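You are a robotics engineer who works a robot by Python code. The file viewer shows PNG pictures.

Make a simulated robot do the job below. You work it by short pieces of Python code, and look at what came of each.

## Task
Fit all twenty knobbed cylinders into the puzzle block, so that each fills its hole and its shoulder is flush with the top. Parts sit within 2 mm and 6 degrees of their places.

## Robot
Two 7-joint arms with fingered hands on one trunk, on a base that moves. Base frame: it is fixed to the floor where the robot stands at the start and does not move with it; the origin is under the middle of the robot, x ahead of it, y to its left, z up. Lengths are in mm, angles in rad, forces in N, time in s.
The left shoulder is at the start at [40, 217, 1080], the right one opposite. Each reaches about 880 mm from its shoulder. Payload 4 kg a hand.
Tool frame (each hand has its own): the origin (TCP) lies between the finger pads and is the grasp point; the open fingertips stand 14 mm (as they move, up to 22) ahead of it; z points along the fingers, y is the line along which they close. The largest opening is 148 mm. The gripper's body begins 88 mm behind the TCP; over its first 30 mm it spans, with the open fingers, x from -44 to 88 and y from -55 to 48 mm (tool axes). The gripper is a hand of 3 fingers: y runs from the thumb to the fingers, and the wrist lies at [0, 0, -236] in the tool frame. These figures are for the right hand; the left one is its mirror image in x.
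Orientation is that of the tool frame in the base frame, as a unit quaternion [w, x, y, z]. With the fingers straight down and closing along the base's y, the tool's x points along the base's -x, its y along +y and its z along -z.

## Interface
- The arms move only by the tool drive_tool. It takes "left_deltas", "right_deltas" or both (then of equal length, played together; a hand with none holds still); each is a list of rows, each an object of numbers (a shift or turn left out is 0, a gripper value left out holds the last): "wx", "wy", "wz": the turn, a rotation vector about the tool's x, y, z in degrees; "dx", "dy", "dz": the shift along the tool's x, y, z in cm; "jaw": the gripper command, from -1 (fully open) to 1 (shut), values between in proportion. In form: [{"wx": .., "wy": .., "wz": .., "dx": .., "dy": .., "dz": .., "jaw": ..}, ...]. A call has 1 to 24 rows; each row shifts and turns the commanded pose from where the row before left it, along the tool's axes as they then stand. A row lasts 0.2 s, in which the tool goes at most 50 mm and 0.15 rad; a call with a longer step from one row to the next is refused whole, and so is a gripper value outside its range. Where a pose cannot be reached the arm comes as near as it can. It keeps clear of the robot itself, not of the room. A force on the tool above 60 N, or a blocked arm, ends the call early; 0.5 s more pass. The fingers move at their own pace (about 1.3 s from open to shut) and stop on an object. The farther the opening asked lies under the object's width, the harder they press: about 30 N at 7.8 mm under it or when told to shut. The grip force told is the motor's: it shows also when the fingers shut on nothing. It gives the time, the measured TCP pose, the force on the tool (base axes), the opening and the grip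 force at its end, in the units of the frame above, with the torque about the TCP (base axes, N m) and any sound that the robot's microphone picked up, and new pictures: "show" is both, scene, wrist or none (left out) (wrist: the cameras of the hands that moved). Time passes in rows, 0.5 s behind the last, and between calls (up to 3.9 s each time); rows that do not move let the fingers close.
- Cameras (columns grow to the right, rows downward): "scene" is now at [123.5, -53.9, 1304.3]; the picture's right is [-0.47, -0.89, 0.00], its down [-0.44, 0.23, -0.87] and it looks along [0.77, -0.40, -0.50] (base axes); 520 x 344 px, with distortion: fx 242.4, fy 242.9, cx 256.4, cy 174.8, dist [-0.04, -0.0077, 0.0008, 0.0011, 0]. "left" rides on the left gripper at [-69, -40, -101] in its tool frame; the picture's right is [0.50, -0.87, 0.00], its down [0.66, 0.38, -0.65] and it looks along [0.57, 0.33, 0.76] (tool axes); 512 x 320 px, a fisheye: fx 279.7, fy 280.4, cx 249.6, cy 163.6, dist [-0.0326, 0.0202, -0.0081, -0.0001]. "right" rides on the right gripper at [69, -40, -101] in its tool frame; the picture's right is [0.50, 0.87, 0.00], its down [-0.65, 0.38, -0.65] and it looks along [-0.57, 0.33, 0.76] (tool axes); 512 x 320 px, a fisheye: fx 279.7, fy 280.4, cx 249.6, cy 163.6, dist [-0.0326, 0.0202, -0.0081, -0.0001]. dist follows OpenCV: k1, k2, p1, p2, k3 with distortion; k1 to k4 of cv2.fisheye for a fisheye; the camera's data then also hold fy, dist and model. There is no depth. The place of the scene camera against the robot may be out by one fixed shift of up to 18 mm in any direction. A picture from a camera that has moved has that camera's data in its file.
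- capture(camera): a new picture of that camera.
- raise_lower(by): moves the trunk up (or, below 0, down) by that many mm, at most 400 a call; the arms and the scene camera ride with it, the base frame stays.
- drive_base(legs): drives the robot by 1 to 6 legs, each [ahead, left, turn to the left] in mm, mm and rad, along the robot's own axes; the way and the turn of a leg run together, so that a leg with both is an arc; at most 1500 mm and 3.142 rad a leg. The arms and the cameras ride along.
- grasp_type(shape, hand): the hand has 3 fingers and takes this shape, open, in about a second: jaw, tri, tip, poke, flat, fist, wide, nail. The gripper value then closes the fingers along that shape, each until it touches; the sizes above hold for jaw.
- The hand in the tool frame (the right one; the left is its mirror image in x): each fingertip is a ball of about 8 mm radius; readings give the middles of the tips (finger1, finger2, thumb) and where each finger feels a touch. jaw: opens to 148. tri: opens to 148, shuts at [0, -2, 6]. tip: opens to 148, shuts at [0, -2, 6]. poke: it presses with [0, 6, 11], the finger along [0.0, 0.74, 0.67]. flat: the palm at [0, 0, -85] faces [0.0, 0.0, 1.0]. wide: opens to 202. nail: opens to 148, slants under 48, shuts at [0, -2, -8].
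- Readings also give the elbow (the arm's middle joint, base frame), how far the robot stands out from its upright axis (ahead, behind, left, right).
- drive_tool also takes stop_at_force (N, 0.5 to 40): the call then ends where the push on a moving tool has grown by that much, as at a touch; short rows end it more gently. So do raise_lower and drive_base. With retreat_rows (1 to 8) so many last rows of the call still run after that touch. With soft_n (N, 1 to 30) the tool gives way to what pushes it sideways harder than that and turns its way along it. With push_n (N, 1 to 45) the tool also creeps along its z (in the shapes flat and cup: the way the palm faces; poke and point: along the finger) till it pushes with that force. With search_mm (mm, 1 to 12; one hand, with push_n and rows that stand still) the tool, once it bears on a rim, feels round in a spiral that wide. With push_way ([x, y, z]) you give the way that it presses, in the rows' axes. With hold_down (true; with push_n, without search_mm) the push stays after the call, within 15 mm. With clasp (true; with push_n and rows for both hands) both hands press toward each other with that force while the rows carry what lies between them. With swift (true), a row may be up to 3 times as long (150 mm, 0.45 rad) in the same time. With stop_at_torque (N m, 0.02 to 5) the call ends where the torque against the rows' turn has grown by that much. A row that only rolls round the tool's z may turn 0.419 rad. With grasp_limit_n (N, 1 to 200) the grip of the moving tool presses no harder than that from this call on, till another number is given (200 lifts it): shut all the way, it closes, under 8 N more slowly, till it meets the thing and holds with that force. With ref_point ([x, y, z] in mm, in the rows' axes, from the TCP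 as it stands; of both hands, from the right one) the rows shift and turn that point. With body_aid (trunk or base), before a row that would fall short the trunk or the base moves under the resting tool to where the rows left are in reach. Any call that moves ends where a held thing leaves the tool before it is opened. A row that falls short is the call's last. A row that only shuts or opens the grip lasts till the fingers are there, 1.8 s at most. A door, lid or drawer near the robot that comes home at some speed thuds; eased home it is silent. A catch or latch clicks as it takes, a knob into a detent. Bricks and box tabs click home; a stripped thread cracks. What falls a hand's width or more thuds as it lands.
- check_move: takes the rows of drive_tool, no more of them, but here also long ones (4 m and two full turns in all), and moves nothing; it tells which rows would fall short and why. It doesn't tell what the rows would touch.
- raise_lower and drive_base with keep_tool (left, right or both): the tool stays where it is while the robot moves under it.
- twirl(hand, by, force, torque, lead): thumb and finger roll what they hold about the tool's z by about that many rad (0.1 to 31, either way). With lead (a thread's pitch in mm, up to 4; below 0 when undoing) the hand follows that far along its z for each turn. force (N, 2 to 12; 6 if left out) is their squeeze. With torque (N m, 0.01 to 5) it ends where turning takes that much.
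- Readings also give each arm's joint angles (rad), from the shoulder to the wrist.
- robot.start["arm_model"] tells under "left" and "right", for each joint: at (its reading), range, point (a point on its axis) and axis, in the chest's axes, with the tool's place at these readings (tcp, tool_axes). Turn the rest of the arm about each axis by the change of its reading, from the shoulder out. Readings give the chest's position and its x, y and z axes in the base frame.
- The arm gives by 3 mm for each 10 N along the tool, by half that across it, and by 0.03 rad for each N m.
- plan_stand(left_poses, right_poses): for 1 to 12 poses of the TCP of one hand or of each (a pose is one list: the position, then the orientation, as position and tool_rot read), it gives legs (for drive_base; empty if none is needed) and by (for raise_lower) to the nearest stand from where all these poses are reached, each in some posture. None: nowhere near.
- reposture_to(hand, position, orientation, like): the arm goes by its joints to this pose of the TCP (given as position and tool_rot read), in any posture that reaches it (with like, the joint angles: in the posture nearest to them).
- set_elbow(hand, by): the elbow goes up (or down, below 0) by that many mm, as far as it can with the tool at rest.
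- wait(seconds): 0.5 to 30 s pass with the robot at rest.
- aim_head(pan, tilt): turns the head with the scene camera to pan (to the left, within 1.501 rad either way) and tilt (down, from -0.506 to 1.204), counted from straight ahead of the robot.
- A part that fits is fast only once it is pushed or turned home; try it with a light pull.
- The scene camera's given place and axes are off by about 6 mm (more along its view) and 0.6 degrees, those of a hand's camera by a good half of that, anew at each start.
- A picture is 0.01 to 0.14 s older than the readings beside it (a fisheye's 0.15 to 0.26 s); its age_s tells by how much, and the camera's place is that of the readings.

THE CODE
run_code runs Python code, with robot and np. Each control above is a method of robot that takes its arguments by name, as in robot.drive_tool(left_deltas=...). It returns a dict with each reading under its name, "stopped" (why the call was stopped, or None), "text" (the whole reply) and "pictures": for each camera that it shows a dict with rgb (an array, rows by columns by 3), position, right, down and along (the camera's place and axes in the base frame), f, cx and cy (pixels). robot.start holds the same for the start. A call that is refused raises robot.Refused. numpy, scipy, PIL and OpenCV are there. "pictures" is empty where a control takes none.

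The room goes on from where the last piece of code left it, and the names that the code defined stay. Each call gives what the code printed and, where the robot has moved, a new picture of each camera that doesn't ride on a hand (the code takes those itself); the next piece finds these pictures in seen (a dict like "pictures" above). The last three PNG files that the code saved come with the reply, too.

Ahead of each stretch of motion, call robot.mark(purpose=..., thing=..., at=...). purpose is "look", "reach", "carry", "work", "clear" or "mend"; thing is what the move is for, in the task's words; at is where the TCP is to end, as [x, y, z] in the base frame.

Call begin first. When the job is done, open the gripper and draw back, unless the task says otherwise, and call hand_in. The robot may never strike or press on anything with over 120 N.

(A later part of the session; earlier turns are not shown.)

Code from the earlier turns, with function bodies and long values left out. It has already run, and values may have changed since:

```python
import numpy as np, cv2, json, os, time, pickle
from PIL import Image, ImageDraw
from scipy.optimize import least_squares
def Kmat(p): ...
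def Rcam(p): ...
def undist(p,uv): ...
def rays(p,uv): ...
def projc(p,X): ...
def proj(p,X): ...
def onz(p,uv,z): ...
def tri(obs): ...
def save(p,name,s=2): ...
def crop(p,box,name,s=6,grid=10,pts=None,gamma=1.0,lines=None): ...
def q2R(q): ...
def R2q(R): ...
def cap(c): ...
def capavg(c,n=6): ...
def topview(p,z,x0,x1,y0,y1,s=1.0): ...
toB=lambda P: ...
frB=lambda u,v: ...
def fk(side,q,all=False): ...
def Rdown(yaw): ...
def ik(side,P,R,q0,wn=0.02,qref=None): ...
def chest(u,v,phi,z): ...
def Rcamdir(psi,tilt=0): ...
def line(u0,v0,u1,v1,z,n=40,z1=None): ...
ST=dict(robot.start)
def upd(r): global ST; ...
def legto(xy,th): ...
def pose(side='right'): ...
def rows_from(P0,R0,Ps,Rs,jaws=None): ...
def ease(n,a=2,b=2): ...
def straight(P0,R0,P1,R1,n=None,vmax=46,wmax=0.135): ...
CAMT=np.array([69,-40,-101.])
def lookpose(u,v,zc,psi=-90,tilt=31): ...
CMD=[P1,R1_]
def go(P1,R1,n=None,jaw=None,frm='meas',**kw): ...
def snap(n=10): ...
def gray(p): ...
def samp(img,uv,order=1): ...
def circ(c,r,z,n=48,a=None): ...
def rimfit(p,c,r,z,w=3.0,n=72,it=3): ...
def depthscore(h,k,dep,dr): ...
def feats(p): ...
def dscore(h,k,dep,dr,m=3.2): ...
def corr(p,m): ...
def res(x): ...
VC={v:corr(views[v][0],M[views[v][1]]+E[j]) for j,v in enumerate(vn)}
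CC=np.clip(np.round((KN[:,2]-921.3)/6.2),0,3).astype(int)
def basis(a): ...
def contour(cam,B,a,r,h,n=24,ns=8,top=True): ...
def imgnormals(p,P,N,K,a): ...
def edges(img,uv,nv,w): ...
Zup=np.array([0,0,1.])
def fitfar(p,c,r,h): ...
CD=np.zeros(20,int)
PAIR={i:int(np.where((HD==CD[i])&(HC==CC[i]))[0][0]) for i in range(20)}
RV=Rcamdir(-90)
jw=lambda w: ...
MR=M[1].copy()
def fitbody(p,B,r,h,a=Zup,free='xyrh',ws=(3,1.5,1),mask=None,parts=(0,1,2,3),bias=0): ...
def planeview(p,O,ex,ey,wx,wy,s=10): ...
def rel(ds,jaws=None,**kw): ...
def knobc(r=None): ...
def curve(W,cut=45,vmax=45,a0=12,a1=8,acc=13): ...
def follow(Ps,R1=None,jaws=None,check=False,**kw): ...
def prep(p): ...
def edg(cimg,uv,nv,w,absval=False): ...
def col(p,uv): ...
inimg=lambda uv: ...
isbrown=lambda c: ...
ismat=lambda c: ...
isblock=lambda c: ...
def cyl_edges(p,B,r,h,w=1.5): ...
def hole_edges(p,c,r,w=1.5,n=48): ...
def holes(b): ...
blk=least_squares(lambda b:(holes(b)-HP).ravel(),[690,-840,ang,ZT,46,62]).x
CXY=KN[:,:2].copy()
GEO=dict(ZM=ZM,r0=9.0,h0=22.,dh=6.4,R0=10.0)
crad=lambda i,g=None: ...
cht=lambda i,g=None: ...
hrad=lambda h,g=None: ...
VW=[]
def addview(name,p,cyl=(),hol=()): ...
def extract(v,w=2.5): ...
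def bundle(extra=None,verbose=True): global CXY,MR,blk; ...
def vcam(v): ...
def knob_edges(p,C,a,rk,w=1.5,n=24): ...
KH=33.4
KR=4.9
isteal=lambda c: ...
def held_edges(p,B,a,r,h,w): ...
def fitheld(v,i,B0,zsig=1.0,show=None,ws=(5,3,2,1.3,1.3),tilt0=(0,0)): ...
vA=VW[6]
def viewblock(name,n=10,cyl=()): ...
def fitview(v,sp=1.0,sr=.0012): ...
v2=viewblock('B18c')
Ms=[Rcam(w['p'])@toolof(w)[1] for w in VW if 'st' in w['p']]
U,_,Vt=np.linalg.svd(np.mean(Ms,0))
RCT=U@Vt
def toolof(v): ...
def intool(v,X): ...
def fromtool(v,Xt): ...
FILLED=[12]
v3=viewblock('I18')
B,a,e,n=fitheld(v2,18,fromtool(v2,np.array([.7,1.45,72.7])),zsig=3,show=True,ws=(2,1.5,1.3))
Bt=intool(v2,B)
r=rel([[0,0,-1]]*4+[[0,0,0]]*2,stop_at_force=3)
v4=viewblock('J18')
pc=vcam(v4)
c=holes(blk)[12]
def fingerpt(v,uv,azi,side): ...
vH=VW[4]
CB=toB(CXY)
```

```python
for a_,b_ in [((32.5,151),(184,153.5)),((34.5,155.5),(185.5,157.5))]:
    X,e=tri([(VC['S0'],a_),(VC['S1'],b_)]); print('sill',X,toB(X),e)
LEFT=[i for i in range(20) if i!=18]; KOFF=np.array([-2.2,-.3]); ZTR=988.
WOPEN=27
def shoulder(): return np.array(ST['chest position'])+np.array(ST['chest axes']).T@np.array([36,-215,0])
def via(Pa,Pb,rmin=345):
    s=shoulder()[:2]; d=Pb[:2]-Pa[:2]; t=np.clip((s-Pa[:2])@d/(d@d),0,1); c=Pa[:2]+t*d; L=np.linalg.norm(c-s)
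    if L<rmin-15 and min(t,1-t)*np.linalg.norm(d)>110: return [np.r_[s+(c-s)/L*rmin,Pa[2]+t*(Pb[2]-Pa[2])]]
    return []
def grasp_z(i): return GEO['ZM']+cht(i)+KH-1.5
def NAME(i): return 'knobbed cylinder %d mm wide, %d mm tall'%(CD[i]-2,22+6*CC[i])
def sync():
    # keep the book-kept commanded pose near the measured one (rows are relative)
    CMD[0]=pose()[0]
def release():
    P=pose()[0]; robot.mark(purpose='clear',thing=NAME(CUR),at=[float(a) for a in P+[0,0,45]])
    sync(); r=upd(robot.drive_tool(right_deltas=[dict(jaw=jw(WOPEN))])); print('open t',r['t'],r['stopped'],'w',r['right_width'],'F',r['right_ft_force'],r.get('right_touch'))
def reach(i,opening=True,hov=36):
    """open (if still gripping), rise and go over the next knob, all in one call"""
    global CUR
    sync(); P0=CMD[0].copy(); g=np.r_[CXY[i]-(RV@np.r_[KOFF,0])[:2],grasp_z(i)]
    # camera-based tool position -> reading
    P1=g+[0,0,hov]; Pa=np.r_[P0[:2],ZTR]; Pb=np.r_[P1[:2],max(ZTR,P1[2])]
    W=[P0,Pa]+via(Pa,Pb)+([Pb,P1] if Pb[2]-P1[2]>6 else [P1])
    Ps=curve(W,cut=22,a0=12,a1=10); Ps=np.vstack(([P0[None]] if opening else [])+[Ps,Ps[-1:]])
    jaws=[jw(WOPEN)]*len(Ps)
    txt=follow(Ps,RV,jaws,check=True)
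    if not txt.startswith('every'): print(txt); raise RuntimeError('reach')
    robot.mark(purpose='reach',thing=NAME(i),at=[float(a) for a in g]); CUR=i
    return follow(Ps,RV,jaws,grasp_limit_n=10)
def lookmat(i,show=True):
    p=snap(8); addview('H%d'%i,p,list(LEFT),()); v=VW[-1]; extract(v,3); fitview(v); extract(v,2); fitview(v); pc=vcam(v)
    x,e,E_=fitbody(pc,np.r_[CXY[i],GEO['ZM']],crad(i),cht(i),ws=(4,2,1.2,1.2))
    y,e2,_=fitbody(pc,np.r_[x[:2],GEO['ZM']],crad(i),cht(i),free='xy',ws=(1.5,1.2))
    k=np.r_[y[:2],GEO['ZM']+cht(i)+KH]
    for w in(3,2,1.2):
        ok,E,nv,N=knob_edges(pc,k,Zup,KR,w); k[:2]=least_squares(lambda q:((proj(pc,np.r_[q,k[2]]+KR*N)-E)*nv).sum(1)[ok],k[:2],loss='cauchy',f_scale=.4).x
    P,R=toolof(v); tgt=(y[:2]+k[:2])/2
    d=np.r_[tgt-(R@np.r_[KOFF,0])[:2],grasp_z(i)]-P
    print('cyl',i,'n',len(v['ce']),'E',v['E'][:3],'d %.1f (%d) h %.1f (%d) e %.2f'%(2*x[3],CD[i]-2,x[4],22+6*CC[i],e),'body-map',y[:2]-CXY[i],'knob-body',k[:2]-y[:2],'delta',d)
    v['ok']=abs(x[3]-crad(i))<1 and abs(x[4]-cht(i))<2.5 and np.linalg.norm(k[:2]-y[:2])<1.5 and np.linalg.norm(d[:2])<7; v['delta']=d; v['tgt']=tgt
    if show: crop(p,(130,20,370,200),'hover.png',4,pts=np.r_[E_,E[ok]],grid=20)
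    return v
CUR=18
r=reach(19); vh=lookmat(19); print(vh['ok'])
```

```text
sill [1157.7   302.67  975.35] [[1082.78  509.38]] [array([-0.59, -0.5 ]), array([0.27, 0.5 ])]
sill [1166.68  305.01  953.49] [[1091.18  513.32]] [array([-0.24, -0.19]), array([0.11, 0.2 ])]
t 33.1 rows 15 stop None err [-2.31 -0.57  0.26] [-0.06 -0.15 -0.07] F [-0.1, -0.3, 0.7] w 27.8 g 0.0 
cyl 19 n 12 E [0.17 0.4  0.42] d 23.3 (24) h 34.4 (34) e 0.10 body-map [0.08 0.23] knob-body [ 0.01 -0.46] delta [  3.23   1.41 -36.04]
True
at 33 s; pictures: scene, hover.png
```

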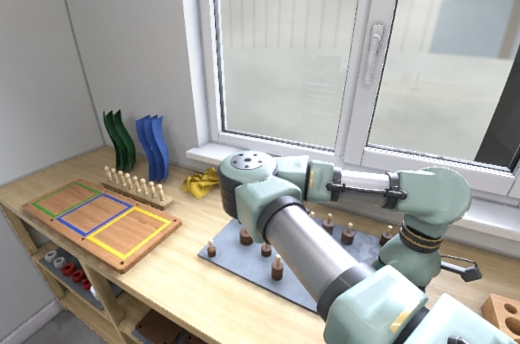

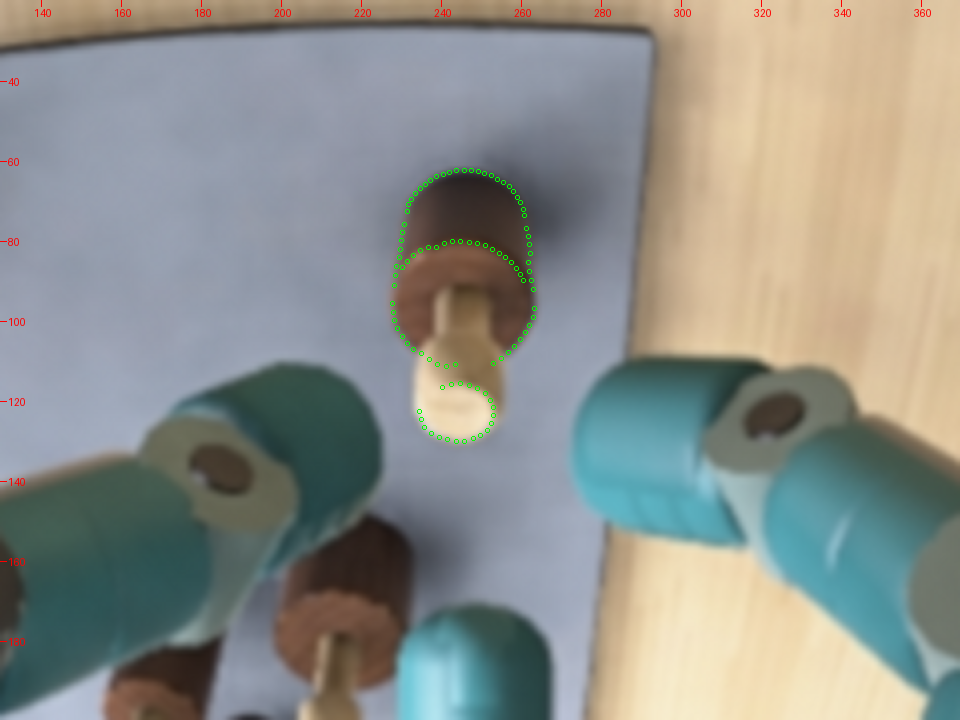

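```python
def grip(v):
    d=v['delta']; L=np.r_[d[:2],0]; z=np.array([0,0,d[2]])
    r=rel([L*.6+z*.33,L*.4+z*.42,z*.25,[0,0,0]],[jw(WOPEN)]*3+[1],grasp_limit_n=10)
    kc=knobc(); print('tips',r['right_fingertips'],'touch',r.get('right_touch'),'knob',kc)
    return r['stopped'] is None and 6<r['right_width']<16 and len(r.get('right_touch',[]))>=2
print(grip(vh))
p=snap(6); crop(p,(170,40,330,200),'a.png',5)
```

```text
t 35.5 stop None P [ 696.7 -446.6  936.8] moved [  3.3   2.  -37. ] asked [  3.23   1.41 -36.04] F [-0.3, 0.0, 0.5] w 11.4 g 10.1
tips [[9.7, 5.8, 5.0], [-9.6, 6.3, 4.8], [0.7, -12.5, 4.9]] touch [[5.0, 3.2, 5.0], [-5.1, 3.9, 5.2], [0.0, -7.5, 5.2]] knob [-0.13 -0.73 11.8 ]
True
at 36 s; pictures: scene, a.png
```

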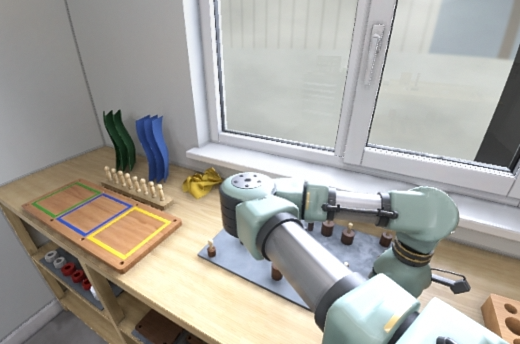

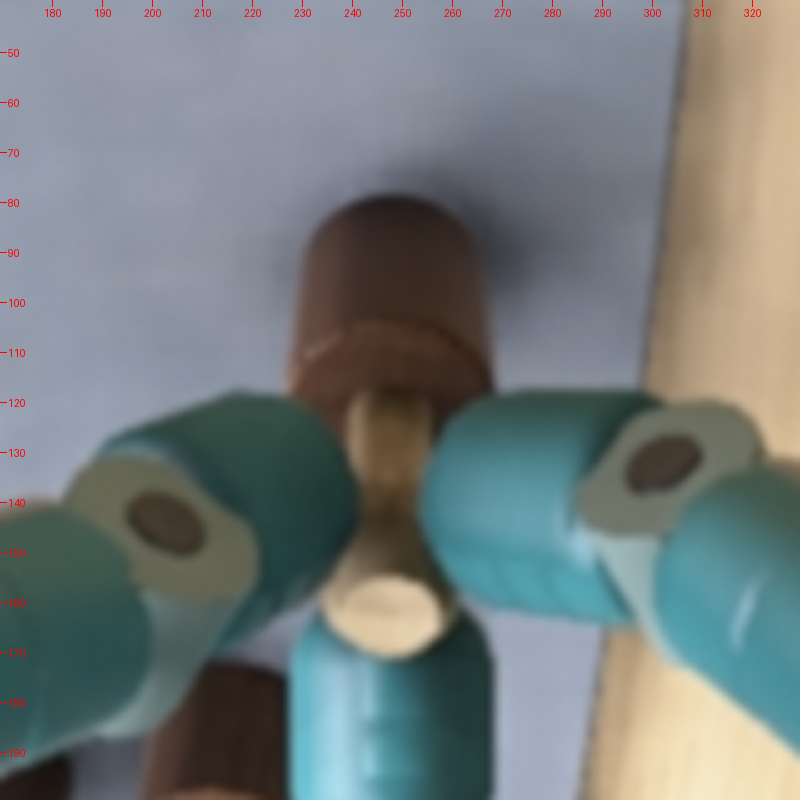

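```python
RB=np.zeros(3)  # reading minus camera-based tool position, running value
def carry(i,R1=None,hov=9):
    global ZG
    R1=RV if R1 is None else R1
    h=PAIR[i]; sync(); P0=CMD[0].copy(); ZG=P0[2]; c=holes(blk)[h]
    P1=np.r_[c[:2]-(R1@np.r_[KOFF,0])[:2],grasp_z(i)+blk[3]-GEO['ZM']+hov]
    zt=grasp_z(i)+90
    Pa=np.r_[P0[:2],zt]; Pb=np.r_[P1[:2],zt]
    Ps=curve([P0,Pa]+via(Pa,Pb)+[Pb,P1],cut=24,a0=12,a1=8,acc=12); Ps=np.vstack([Ps,Ps[-1:]])
    txt=follow(Ps,R1,check=True)
    if not txt.startswith('every'): print(txt); raise RuntimeError('carry')
    robot.mark(purpose='carry',thing=NAME(i),at=[float(a) for a in P1-[0,0,hov+cht(i)]])
    r=follow(Ps,R1); LEFT.remove(i); return r
def lookhole(i,show=True):
    h=PAIR[i]; v=viewblock('A%d'%i,8)
    B0=fromtool(v,np.r_[KOFF,cht(i)+KH-.7])
    B,a,e,n=fitheld(v,i,B0,zsig=1.0,show=True,ws=(4,3,2,1.3,1.3)); c=holes(blk)[h]; d=c-B
    print('hole',h,'n',len(v['he']),'med %.2f'%v['med'],'E',v['E'][:3],np.degrees(v['E'][3:]),'| held',intool(v,B),'tilt',np.degrees(a[:2]),'e %.2f'%e,n,'| delta',d)
    v['delta']=d; v['a']=a; v['B']=B; v['ok']=e<.45 and np.degrees(np.hypot(*a[:2]))<2.5 and np.linalg.norm(d[:2])<7 and len(v['he'])>=3 and v['med']<.45
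    if show: crop(v['p'],(200,45,300,180),'hole.png',6,lines=v['lines']+[proj(vcam(v),circ(c,hrad(h),c[2],60))],gamma=.75)
    return v
r=carry(19); va=lookhole(19); print(va['ok'],knobc())
crop(va['p'],(0,0,512,320),'a.png',2,grid=0)
```

```text
t 39.6 rows 14 stop None err [-0.26 -0.45  0.61] [-0.06 -0.15 -0.07] F [0.2, -0.4, -0.5] w 11.4 g 10.0 
hole 0 n 7 med 0.26 E [ 0.52 -0.47  0.62] [ 0.01 -0.01  0.07] | held [-1.67 -1.42 74.43] tilt [1.63 8.56] e 0.42 (28, 24, 27, 21) | delta [ 0.24  2.72 -2.35]
False [-0.13 -0.73 11.8 ]
at 40 s; pictures: scene, hole.png, a.png
```

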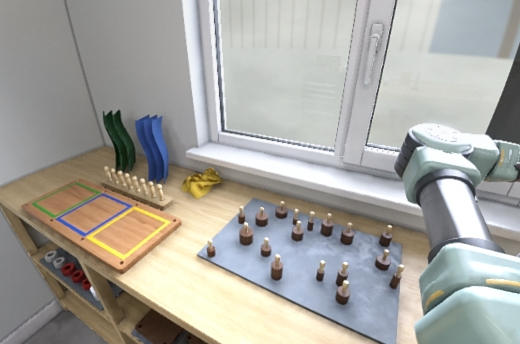

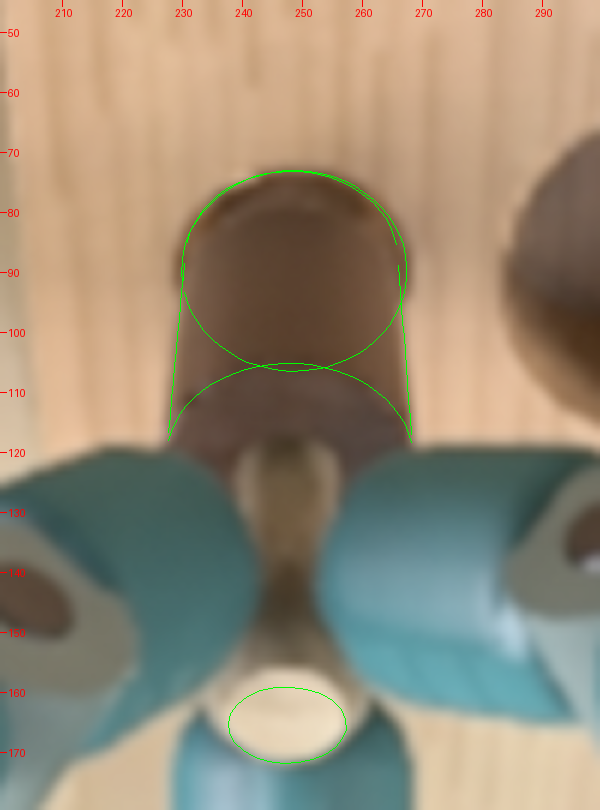

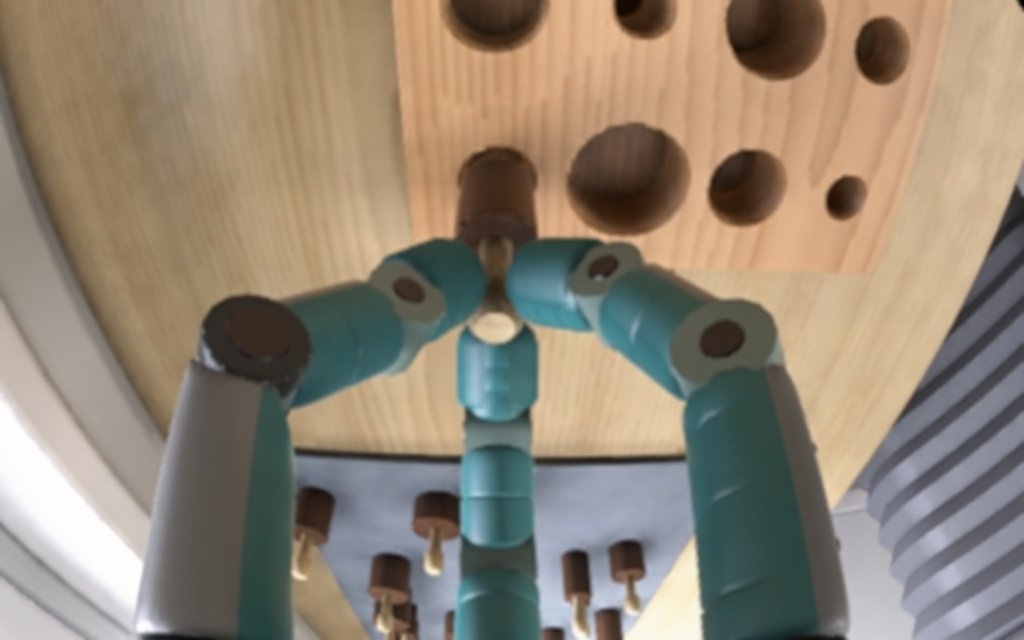

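```python
def fitheld(v,i,B0,zsig=.7,show=True,rim=None,tsig=1.2):
    p=vcam(v); r=crad(i); h=cht(i); x=np.r_[B0,0,0]; ax=lambda y:np.r_[y[3:5],1]/np.linalg.norm(np.r_[y[3:5],1])
    k=B0+[0,0,h+KH]
    for w in(5,3,1.5):
        ok2,E2,nv2,N2=knob_edges(p,k,Zup,KR,w); k[:2]=least_squares(lambda q:((proj(p,np.r_[q,k[2]]+KR*N2)-E2)*nv2).sum(1)[ok2],k[:2],loss='cauchy',f_scale=.6).x
    x[:2]=k[:2]; rimuv=None if rim is None else proj(p,rim)
    for w in(2.5,2,1.5,1.3):
        a=ax(x); ok,E,nv,K,wt=held_edges(p,x[:3],a,r,h,w); ok2,E2,nv2,N2=knob_edges(p,x[:3]+a*(h+KH),a,KR,w)
        if rimuv is not None: ok&=(np.linalg.norm(E[:,None]-rimuv[None],axis=2).min(1)>2.2)|(K==3)
        def f(y):
            a=ax(y)
            return np.r_[((((proj(p,contour(p['position'],y[:3],a,r,h,n=28,ns=12)[0])-E)*nv).sum(1)-.2*(K<2))*wt)[ok]/.6,((proj(p,y[:3]+a*(h+KH)+KR*N2)-E2)*nv2).sum(1)[ok2]/.7]
        pr=np.array([0,0,1/zsig,57.3/tsig,57.3/tsig])**2; x0=np.r_[B0,0,0]
        for it in range(4):
            rr=f(x); J=np.array([(f(x+1e-5*np.eye(5)[q])-rr)/1e-5 for q in range(5)]).T; ww=1/(1+rr**2)
            x=x-np.linalg.solve(J.T@(J*ww[:,None])+np.diag(pr),J.T@(ww*rr)+pr*(x-x0))
    v['p']['lc']=p['lc']; a=ax(x)
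    P,N,K=contour(p['position'],x[:3],a,r,h,n=28,ns=12); u=proj(p,P)
    v['lines']=[u[K==0],u[K==3],u[K==1][:12],u[K==1][12:],proj(p,x[:3]+a*(h+KH)+KR*np.r_[N2,N2[:1]])]; v['pts']=np.r_[E[ok],E2[ok2]]
    return x[:3],a,np.median(abs(rr))*.6,(int((ok&(K==0)).sum()),int((ok&(K==1)).sum()),int((ok&(K==3)).sum()),int(ok2.sum()))
def measure(v,i,show=True,ztool=-.7):
    h=PAIR[i]; c=holes(blk)[h]; B0=fromtool(v,np.r_[KOFF,cht(i)+KH+ztool])
    B,a,e,n=fitheld(v,i,B0,rim=circ(c,hrad(h)+.2,c[2],120)); d=c-B
    print('hole',h,'n',len(v['he']),'med %.2f'%v['med'],'E',v['E'][:3],np.degrees(v['E'][3:]),'| held',intool(v,B)-[0,0,cht(i)+KH],'tilt',np.degrees(a[:2]),'e %.2f'%e,n,'| delta',d)
    v['delta']=d; v['a']=a; v['B']=B; v['ok']=e<.45 and np.degrees(np.hypot(*a[:2]))<2.5 and np.linalg.norm(d[:2])<7 and len(v['he'])>=3 and v['med']<.45
    if show:
        a1=crop(v['p'],(205,45,295,180),None,6,lines=v['lines']+[proj(vcam(v),circ(c,hrad(h),c[2],60))],gamma=.7); a2=crop(v['p'],(205,45,295,180),None,6,gamma=.7)
        Image.fromarray(np.hstack([np.array(a1),np.array(a2)])).save('hole.png')
    return v
def lookhole(i,show=True): return measure(viewblock('A%d'%i,12),i,show)
measure(VW[6],18,False); measure([w for w in VW if w['name']=='B18c'][0],18,False)
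for zt in(-2,1,-.7): measure(va,19,ztool=zt)
```

```text
Traceback (most recent call last):
  File "code40", line 32, in <module>
    measure(VW[6],18,False); measure([w for w in VW if w['name']=='B18c'][0],18,False)
    ~~~~~~~^^^^^^^^^^^^^^^^
  File "code40", line 25, in measure
    print('hole',h,'n',len(v['he']),'med %.2f'%v['med'],'E',v['E'][:3],np.degrees(v['E'][3:]),'| held',intool(v,B)-[0,0,cht(i)+KH],'tilt',np.degrees(a[:2]),'e %.2f'%e,n,'| delta',d)
                                               ~^^^^^^^
KeyError: 'med'
at 40 s; pictures: none, as the robot has not moved
```

```python
for w in VW: w.setdefault('med',0)
measure(VW[6],18,False); measure([w for w in VW if w['name']=='B18c'][0],18,False)
for zt in(-2,1,-.7): measure(va,19,ztool=zt)
```

```text
hole 12 n 7 med 0.00 E [-0.64 -0.81  0.69] [-0.02 -0.03  0.04] | held [-0.44  0.23 -0.1 ] tilt [ 0.01 -0.5 ] e 0.29 (22, 24, 28, 24) | delta [ -0.38  -6.52 -18.02]
hole 12 n 9 med 0.19 E [ 0.84 -0.45 -0.62] [-0.15  0.02  0.05] | held [-0.31 -0.38 -0.54] tilt [-0.55 -0.49] e 0.34 (23, 14, 28, 24) | delta [-0.11 -0.14 -6.47]
hole 0 n 7 med 0.26 E [ 0.52 -0.47  0.62] [ 0.01 -0.01  0.07] | held [-3.49 -0.63 -1.19] tilt [-0.14  0.26] e 0.30 (22, 19, 25, 24) | delta [-0.34  0.82 -9.84]
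hole 0 n 7 med 0.26 E [ 0.52 -0.47  0.62] [ 0.01 -0.01  0.07] | held [-4.09 -0.31  0.7 ] tilt [-0.02  1.03] e 0.28 (22, 19, 26, 24) | delta [-0.49  0.16 -7.95]
hole 0 n 7 med 0.26 E [ 0.52 -0.47  0.62] [ 0.01 -0.01  0.07] | held [-3.73 -0.52 -0.42] tilt [-0.09  0.59] e 0.29 (22, 19, 26, 24) | delta [-0.41  0.57 -9.07]
at 40 s; pictures: hole.png
```

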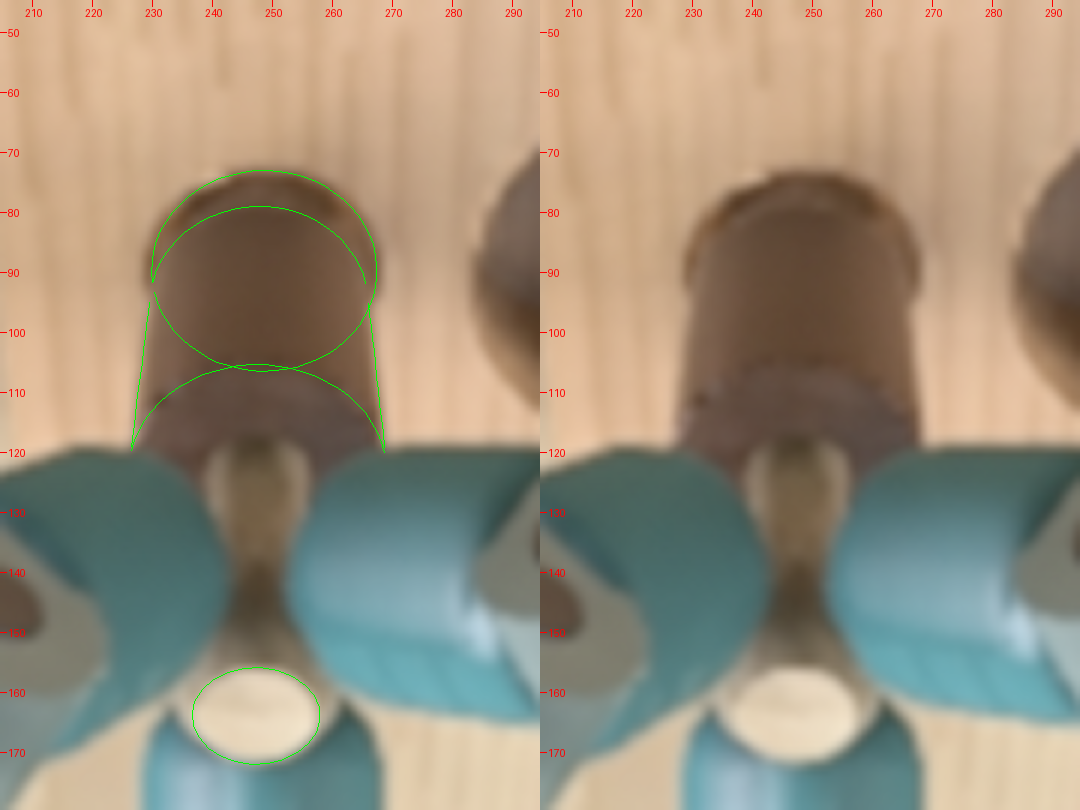

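```python
SEAT={}
def insert(v,i,extra=7,F=3):
    d=v['delta']; sync(); z0=CMD[0][2]; gap=-d[2]; tot=gap+cht(i)+extra
    first=max(gap-4,1); rest=tot-first; n=int(np.ceil(rest/5))
    ds=[[d[0],d[1],-first]]+[[0,0,-rest/n]]*n
    r=rel(ds,stop_at_force=F); dep=z0-pose()[0][2]-gap
    print('sunk %.1f of %.1f'%(dep,cht(i)),'tips',knobc())
    SEAT[i]=dep-cht(i)
    return r['stopped'] is not None and -1.5<dep-cht(i)<5
ok=insert(va,19); print(ok); FILLED.append(PAIR[19])
def seatview(i):
    v=viewblock('I%d'%i,8); pc=vcam(v); c=holes(blk)[PAIR[i]]
    a1=crop(v['p'],(205,80,295,180),None,6,lines=[proj(pc,circ(c,hrad(PAIR[i]),c[2],60)),proj(pc,circ(c,KR,c[2]+KH,60))],gamma=.7); a2=crop(v['p'],(205,80,295,180),None,6,gamma=.7)
    Image.fromarray(np.hstack([np.array(a1),np.array(a2)])).save('seat.png'); print('seat view',v['med'],v['E'][:3],'tool z',toolof(v)[0][2]); return v
vi=seatview(19)
```

```text
t 42.6 stop stopped in row 11 (right hand): the force on the tool changed by as much as was asked; the commanded pose now lies on the row's line, as far along as the tool got P [ 779.5 -732.2  940.8] moved [  0.8   0.3 -46.6] asked [ -0.41   0.57 -50.8 ] F [0.7, -0.7, -0.2] w 11.5 g 10.3
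sunk 37.5 of 34.7 tips [-0.62 -1.   11.58]
True
seat view 0.4251834888837591 [-0.06 -0.78 -0.2 ] tool z 941.0766410976787
at 43 s; pictures: scene, seat.png
```

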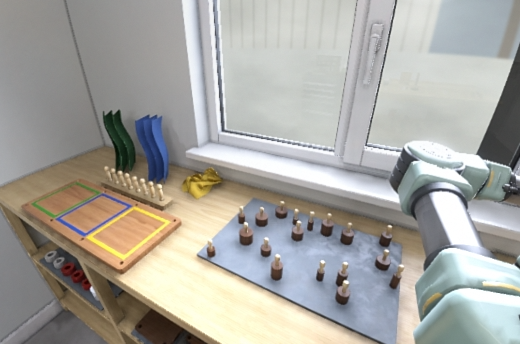

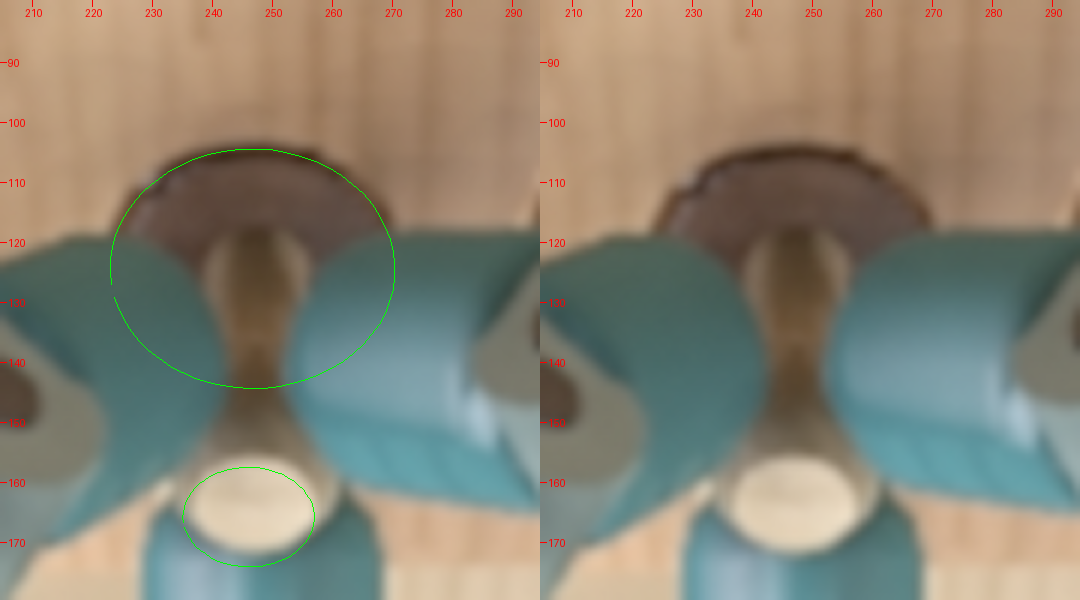

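```python
print([w['name'] for w in VW])
for w in VW:
    if w['name'] in('I18','J18'): w['hol']=[h for h in range(20) if h!=12]
    if w['name'] in('A18','B18c'): w['hol']=[h for h in range(20) if h!=12]
    if w['name'] in('A19','I19'): w['hol']=[h for h in range(20) if h not in(12,0)]
for it in range(2):
    for w in VW: extract(w,2)
    bundle(verbose=it==1)
```

```text
['R1', 'V0', 'V1', 'V2', 'H18', 'G18', 'A18', 'B18c', 'I18', 'J18', 'H19', 'A19', 'I19']
med px 0.12899833532003357 M [-1.19 -2.27  1.9 ] [0.15 0.01 0.16] sd [1.66 0.64 0.67] [0.03 0.04 0.05]
blk [ 691.54 -840.2    -0.18  910.84   46.18   62.03] [1.64 0.7  0.   0.69 0.07 0.09]
{'ZM': 871.28, 'r0': 8.92, 'h0': 22.7, 'dh': 6.01, 'R0': 10.49} [0.78 0.04 0.12 0.05 0.04] bias [-0.39 -0.42]
R1 20 0 [-0.71 -0.67 -0.09] [ 0.08 -0.01 -0.01]
V0 0 10 [ 0.69  0.22 -0.6 ] [ 0.05 -0.03 -0.03]
V1 0 16 [-0.93 -0.3  -0.01] [ 0.06  0.02 -0.07]
V2 0 16 [ 0.37 -0.06  0.4 ] [-0.01 -0.01  0.  ]
H18 17 0 [0.68 0.85 0.2 ] [ 0.03 -0.05  0.01]
G18 9 0 [-0.52  0.12 -0.63] [-0.08  0.03 -0.07]
A18 4 6 [-0.84 -0.84  0.58] [ 0.02 -0.04  0.02]
B18c 0 8 [ 0.47 -0.53 -0.64] [-0.09  0.05  0.02]
I18 0 13 [ 0.42  0.51 -0.35] [-0.01  0.01 -0.06]
J18 0 13 [ 0.96  1.01 -0.22] [-0.06  0.15  0.02]
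H19 12 0 [0.08 0.32 0.24] [ 0.02 -0.05  0.01]
A19 0 6 [ 0.08 -0.28  0.98] [ 0.02 -0.03  0.06]
I19 0 7 [-0.78 -0.43  0.23] [-0.03 -0.03  0.1 ]
at 43 s; pictures: none, as the robot has not moved
```

```python
import inspect
def fitview(v,sp=1.0,sr=.0012):
    Hs=holes(blk); base={k:v['p'][k] for k in('position','right','down','along','f','fy','cx','cy','dist','model')}
    def f(E):
        p=corr(base,MR+E); out=[]
        for i,ok,Ed,nv in v['ce']: out.append((((proj(p,contour(p['position'],np.r_[CXY[i],GEO['ZM']],Zup,crad(i),cht(i))[0][ok])-Ed[ok])*nv[ok]).sum(1)-.39)/.5)
        for h,ok,Ed,nv in v['he']: out.append((((proj(p,circ(Hs[h],hrad(h),blk[3],48)[ok])-Ed[ok])*nv[ok]).sum(1)-.42)/.5)
        return np.concatenate(out) if out else np.zeros(0)
    E=v['E'].copy(); pr=np.r_[[1/sp]*3,[1/sr]*3]
    for it in range(8):
        r=f(E); J=np.array([(f(E+1e-5*np.eye(6)[k])-r)/1e-5 for k in range(6)]).T.reshape(len(r),6); w=1/(1+r*r/(4 if it<3 else 1))
        E=E-np.linalg.solve(J.T@(J*w[:,None])+np.diag(pr**2),J.T@(w*r)+pr**2*E)
    v['E']=E; v['med']=np.median(abs(r))*.5 if len(r) else 0
def viewblock(name,n=10,cyl=(),skip=None):
    p=snap(n); addview(name,p,cyl,[h for h in range(20) if h!=PAIR[CUR]]); v=VW[-1]; extract(v,3); fitview(v); extract(v,2); fitview(v); return v
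def lookhole(i,show=True): return measure(viewblock('A%d'%i,12),i,show,ztool=-2.0)
KOFF=np.array([-2.8,-.3])
def cycle(i,R=None):
    global vh,va,vi
    r=reach(i); assert r['stopped'] is None
    vh=lookmat(i); assert vh['ok'],'hover check'
    assert grip(vh),'grip check'
    r=carry(i); assert r['stopped'] is None and 6<r['right_width']<16
    va=lookhole(i); assert va['ok'],'hole check'
    assert insert(va,i),'seat check'
    FILLED.append(PAIR[i]); vi=seatview(i)
cycle(14)
```

```text
t 47.0 rows 12 stop None err [ 0.76  0.67 -0.71] [-0.06 -0.15 -0.07] F [0.0, -0.1, -0.3] w 26.3 g 0.1 
cyl 14 n 16 E [0.13 1.27 0.66] d 17.3 (18) h 40.5 (40) e 0.10 body-map [0.13 0.31] knob-body [ 0.11 -0.67] delta [  1.63  -0.85 -36.14]
t 49.4 stop None P [ 812.7 -496.   942.7] moved [  1.5   0.2 -36.5] asked [  1.63  -0.85 -36.14] F [0.6, 0.2, -1.1] w 8.0 g 10.0
tips [[11.7, 6.1, 5.3], [-10.0, 6.4, 6.3], [-0.7, -11.2, 5.8]] touch [[5.6, 4.0, 6.8], [-5.9, 3.2, 6.1], [0.1, -5.2, 6.2]] knob [ 0.78  0.84 12.13]
t 53.0 rows 14 stop None err [ 0.83 -1.32 -0.67] [-0.06 -0.15 -0.07] F [-0.7, 0.4, -0.7] w 7.9 g 10.0 
hole 6 n 6 med 0.14 E [-0.15  0.36  0.57] [-0.02 -0.02  0.13] | held [-1.42  0.1  -2.18] tilt [0.22 0.58] e 0.34 (17, 19, 27, 24) | delta [  2.09   2.86 -10.34]
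t 56.2 stop stopped in row 12 (right hand): the force on the tool changed by as much as was asked; the commanded pose now lies on the row's line, as far along as the tool got P [ 724.1 -783.3  940.6] moved [  0.2   3.1 -51.2] asked [  2.09   2.86 -58.07] F [1.1, -0.7, 0.4] w 8.0 g 10.2
sunk 40.9 of 40.7 tips [ 1.15  0.57 11.91]
seat view 0.2136835314760162 [0.62 0.37 0.54] tool z 940.7698732290482
at 56 s; pictures: scene, hover.png, hole.png, seat.png
```

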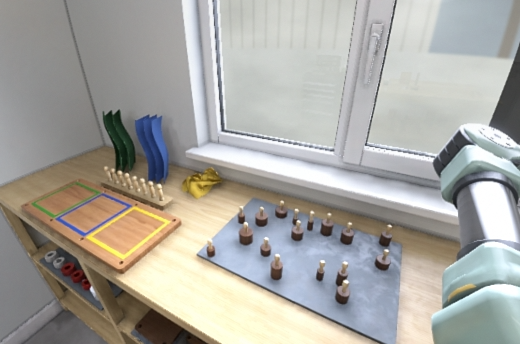

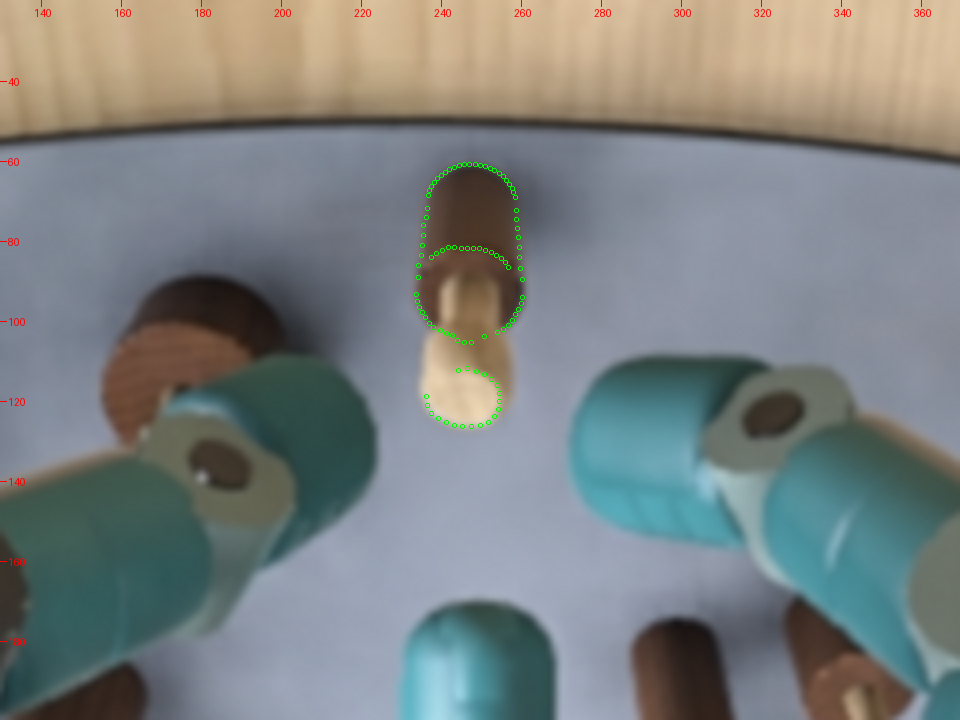

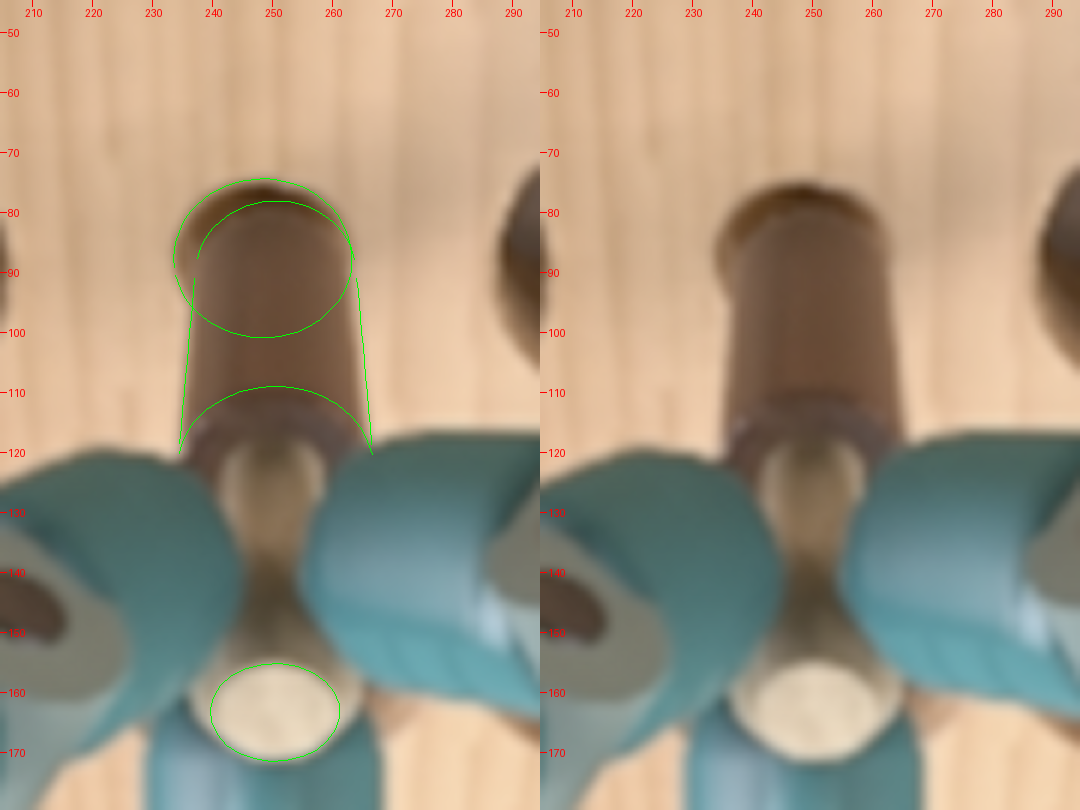

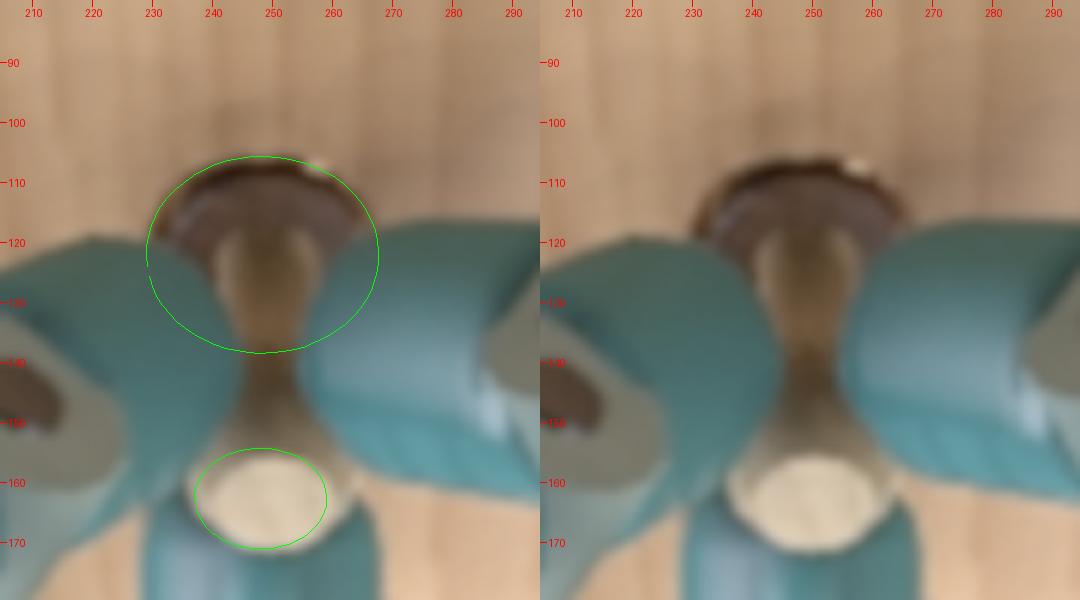

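```python
cycle(13)
w=[w for w in VW if w['name']=='H13'][0]; pc=vcam(w)
crop(w['p'],(0,0,512,320),'a.png',3,grid=20,lines=[proj(pc,line(1085,-500,1085,400,975)),proj(pc,line(1085,-500,1085,400,953))])
```

```text
t 60.6 rows 14 stop None err [0.12 0.22 0.42] [-0.06 -0.15 -0.07] F [0.3, -1.1, 0.2] w 26.2 g 0.1 
cyl 13 n 12 E [0.9  0.82 0.17] d 35.5 (36) h 21.8 (22) e 0.13 body-map [0.02 0.28] knob-body [ 0.38 -0.61] delta [  0.42   0.18 -36.96]
t 63.2 stop None P [ 872.2 -476.6  925.2] moved [  0.1  -0.1 -37.1] asked [  0.42   0.18 -36.96] F [0.2, -0.4, -0.2] w 9.0 g 7.3
tips [[11.0, 5.5, 4.2], [-9.5, 4.5, 6.5], [0.5, -11.3, 5.3]] touch [[7.1, 3.9, 4.5], [-4.3, 3.6, 6.4], [-0.3, -6.1, 5.0]] knob [ 0.99  0.07 11.39]
t 68.0 rows 19 stop None err [ 0.16 -0.48  0.76] [-0.06 -0.15 -0.07] F [-0.3, 0.9, 0.1] w 9.3 g 7.3 
hole 9 n 13 med 0.14 E [0.5  0.28 0.37] [ 0.07  0.03 -0.09] | held [-1.24  0.59 -1.86] tilt [0.96 0.68] e 0.31 (20, 20, 28, 23) | delta [ 2.35  1.63 -9.5 ]
t 70.3 stop stopped in row 8 (right hand): the force on the tool changed by as much as was asked; the commanded pose now lies on the row's line, as far along as the tool got P [ 693.1 -966.7  939.9] moved [  2.4   2.1 -35.3] asked [  2.35   1.63 -39.2 ] F [-0.6, -0.1, 1.0] w 9.7 g 8.5
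sunk 25.8 of 22.7 tips [ 0.9   0.02 11.33]
seat view 0.15261419903626067 [0.47 0.89 0.7 ] tool z 940.8089360356755
at 70 s; pictures: scene, hole.png, seat.png, a.png
```

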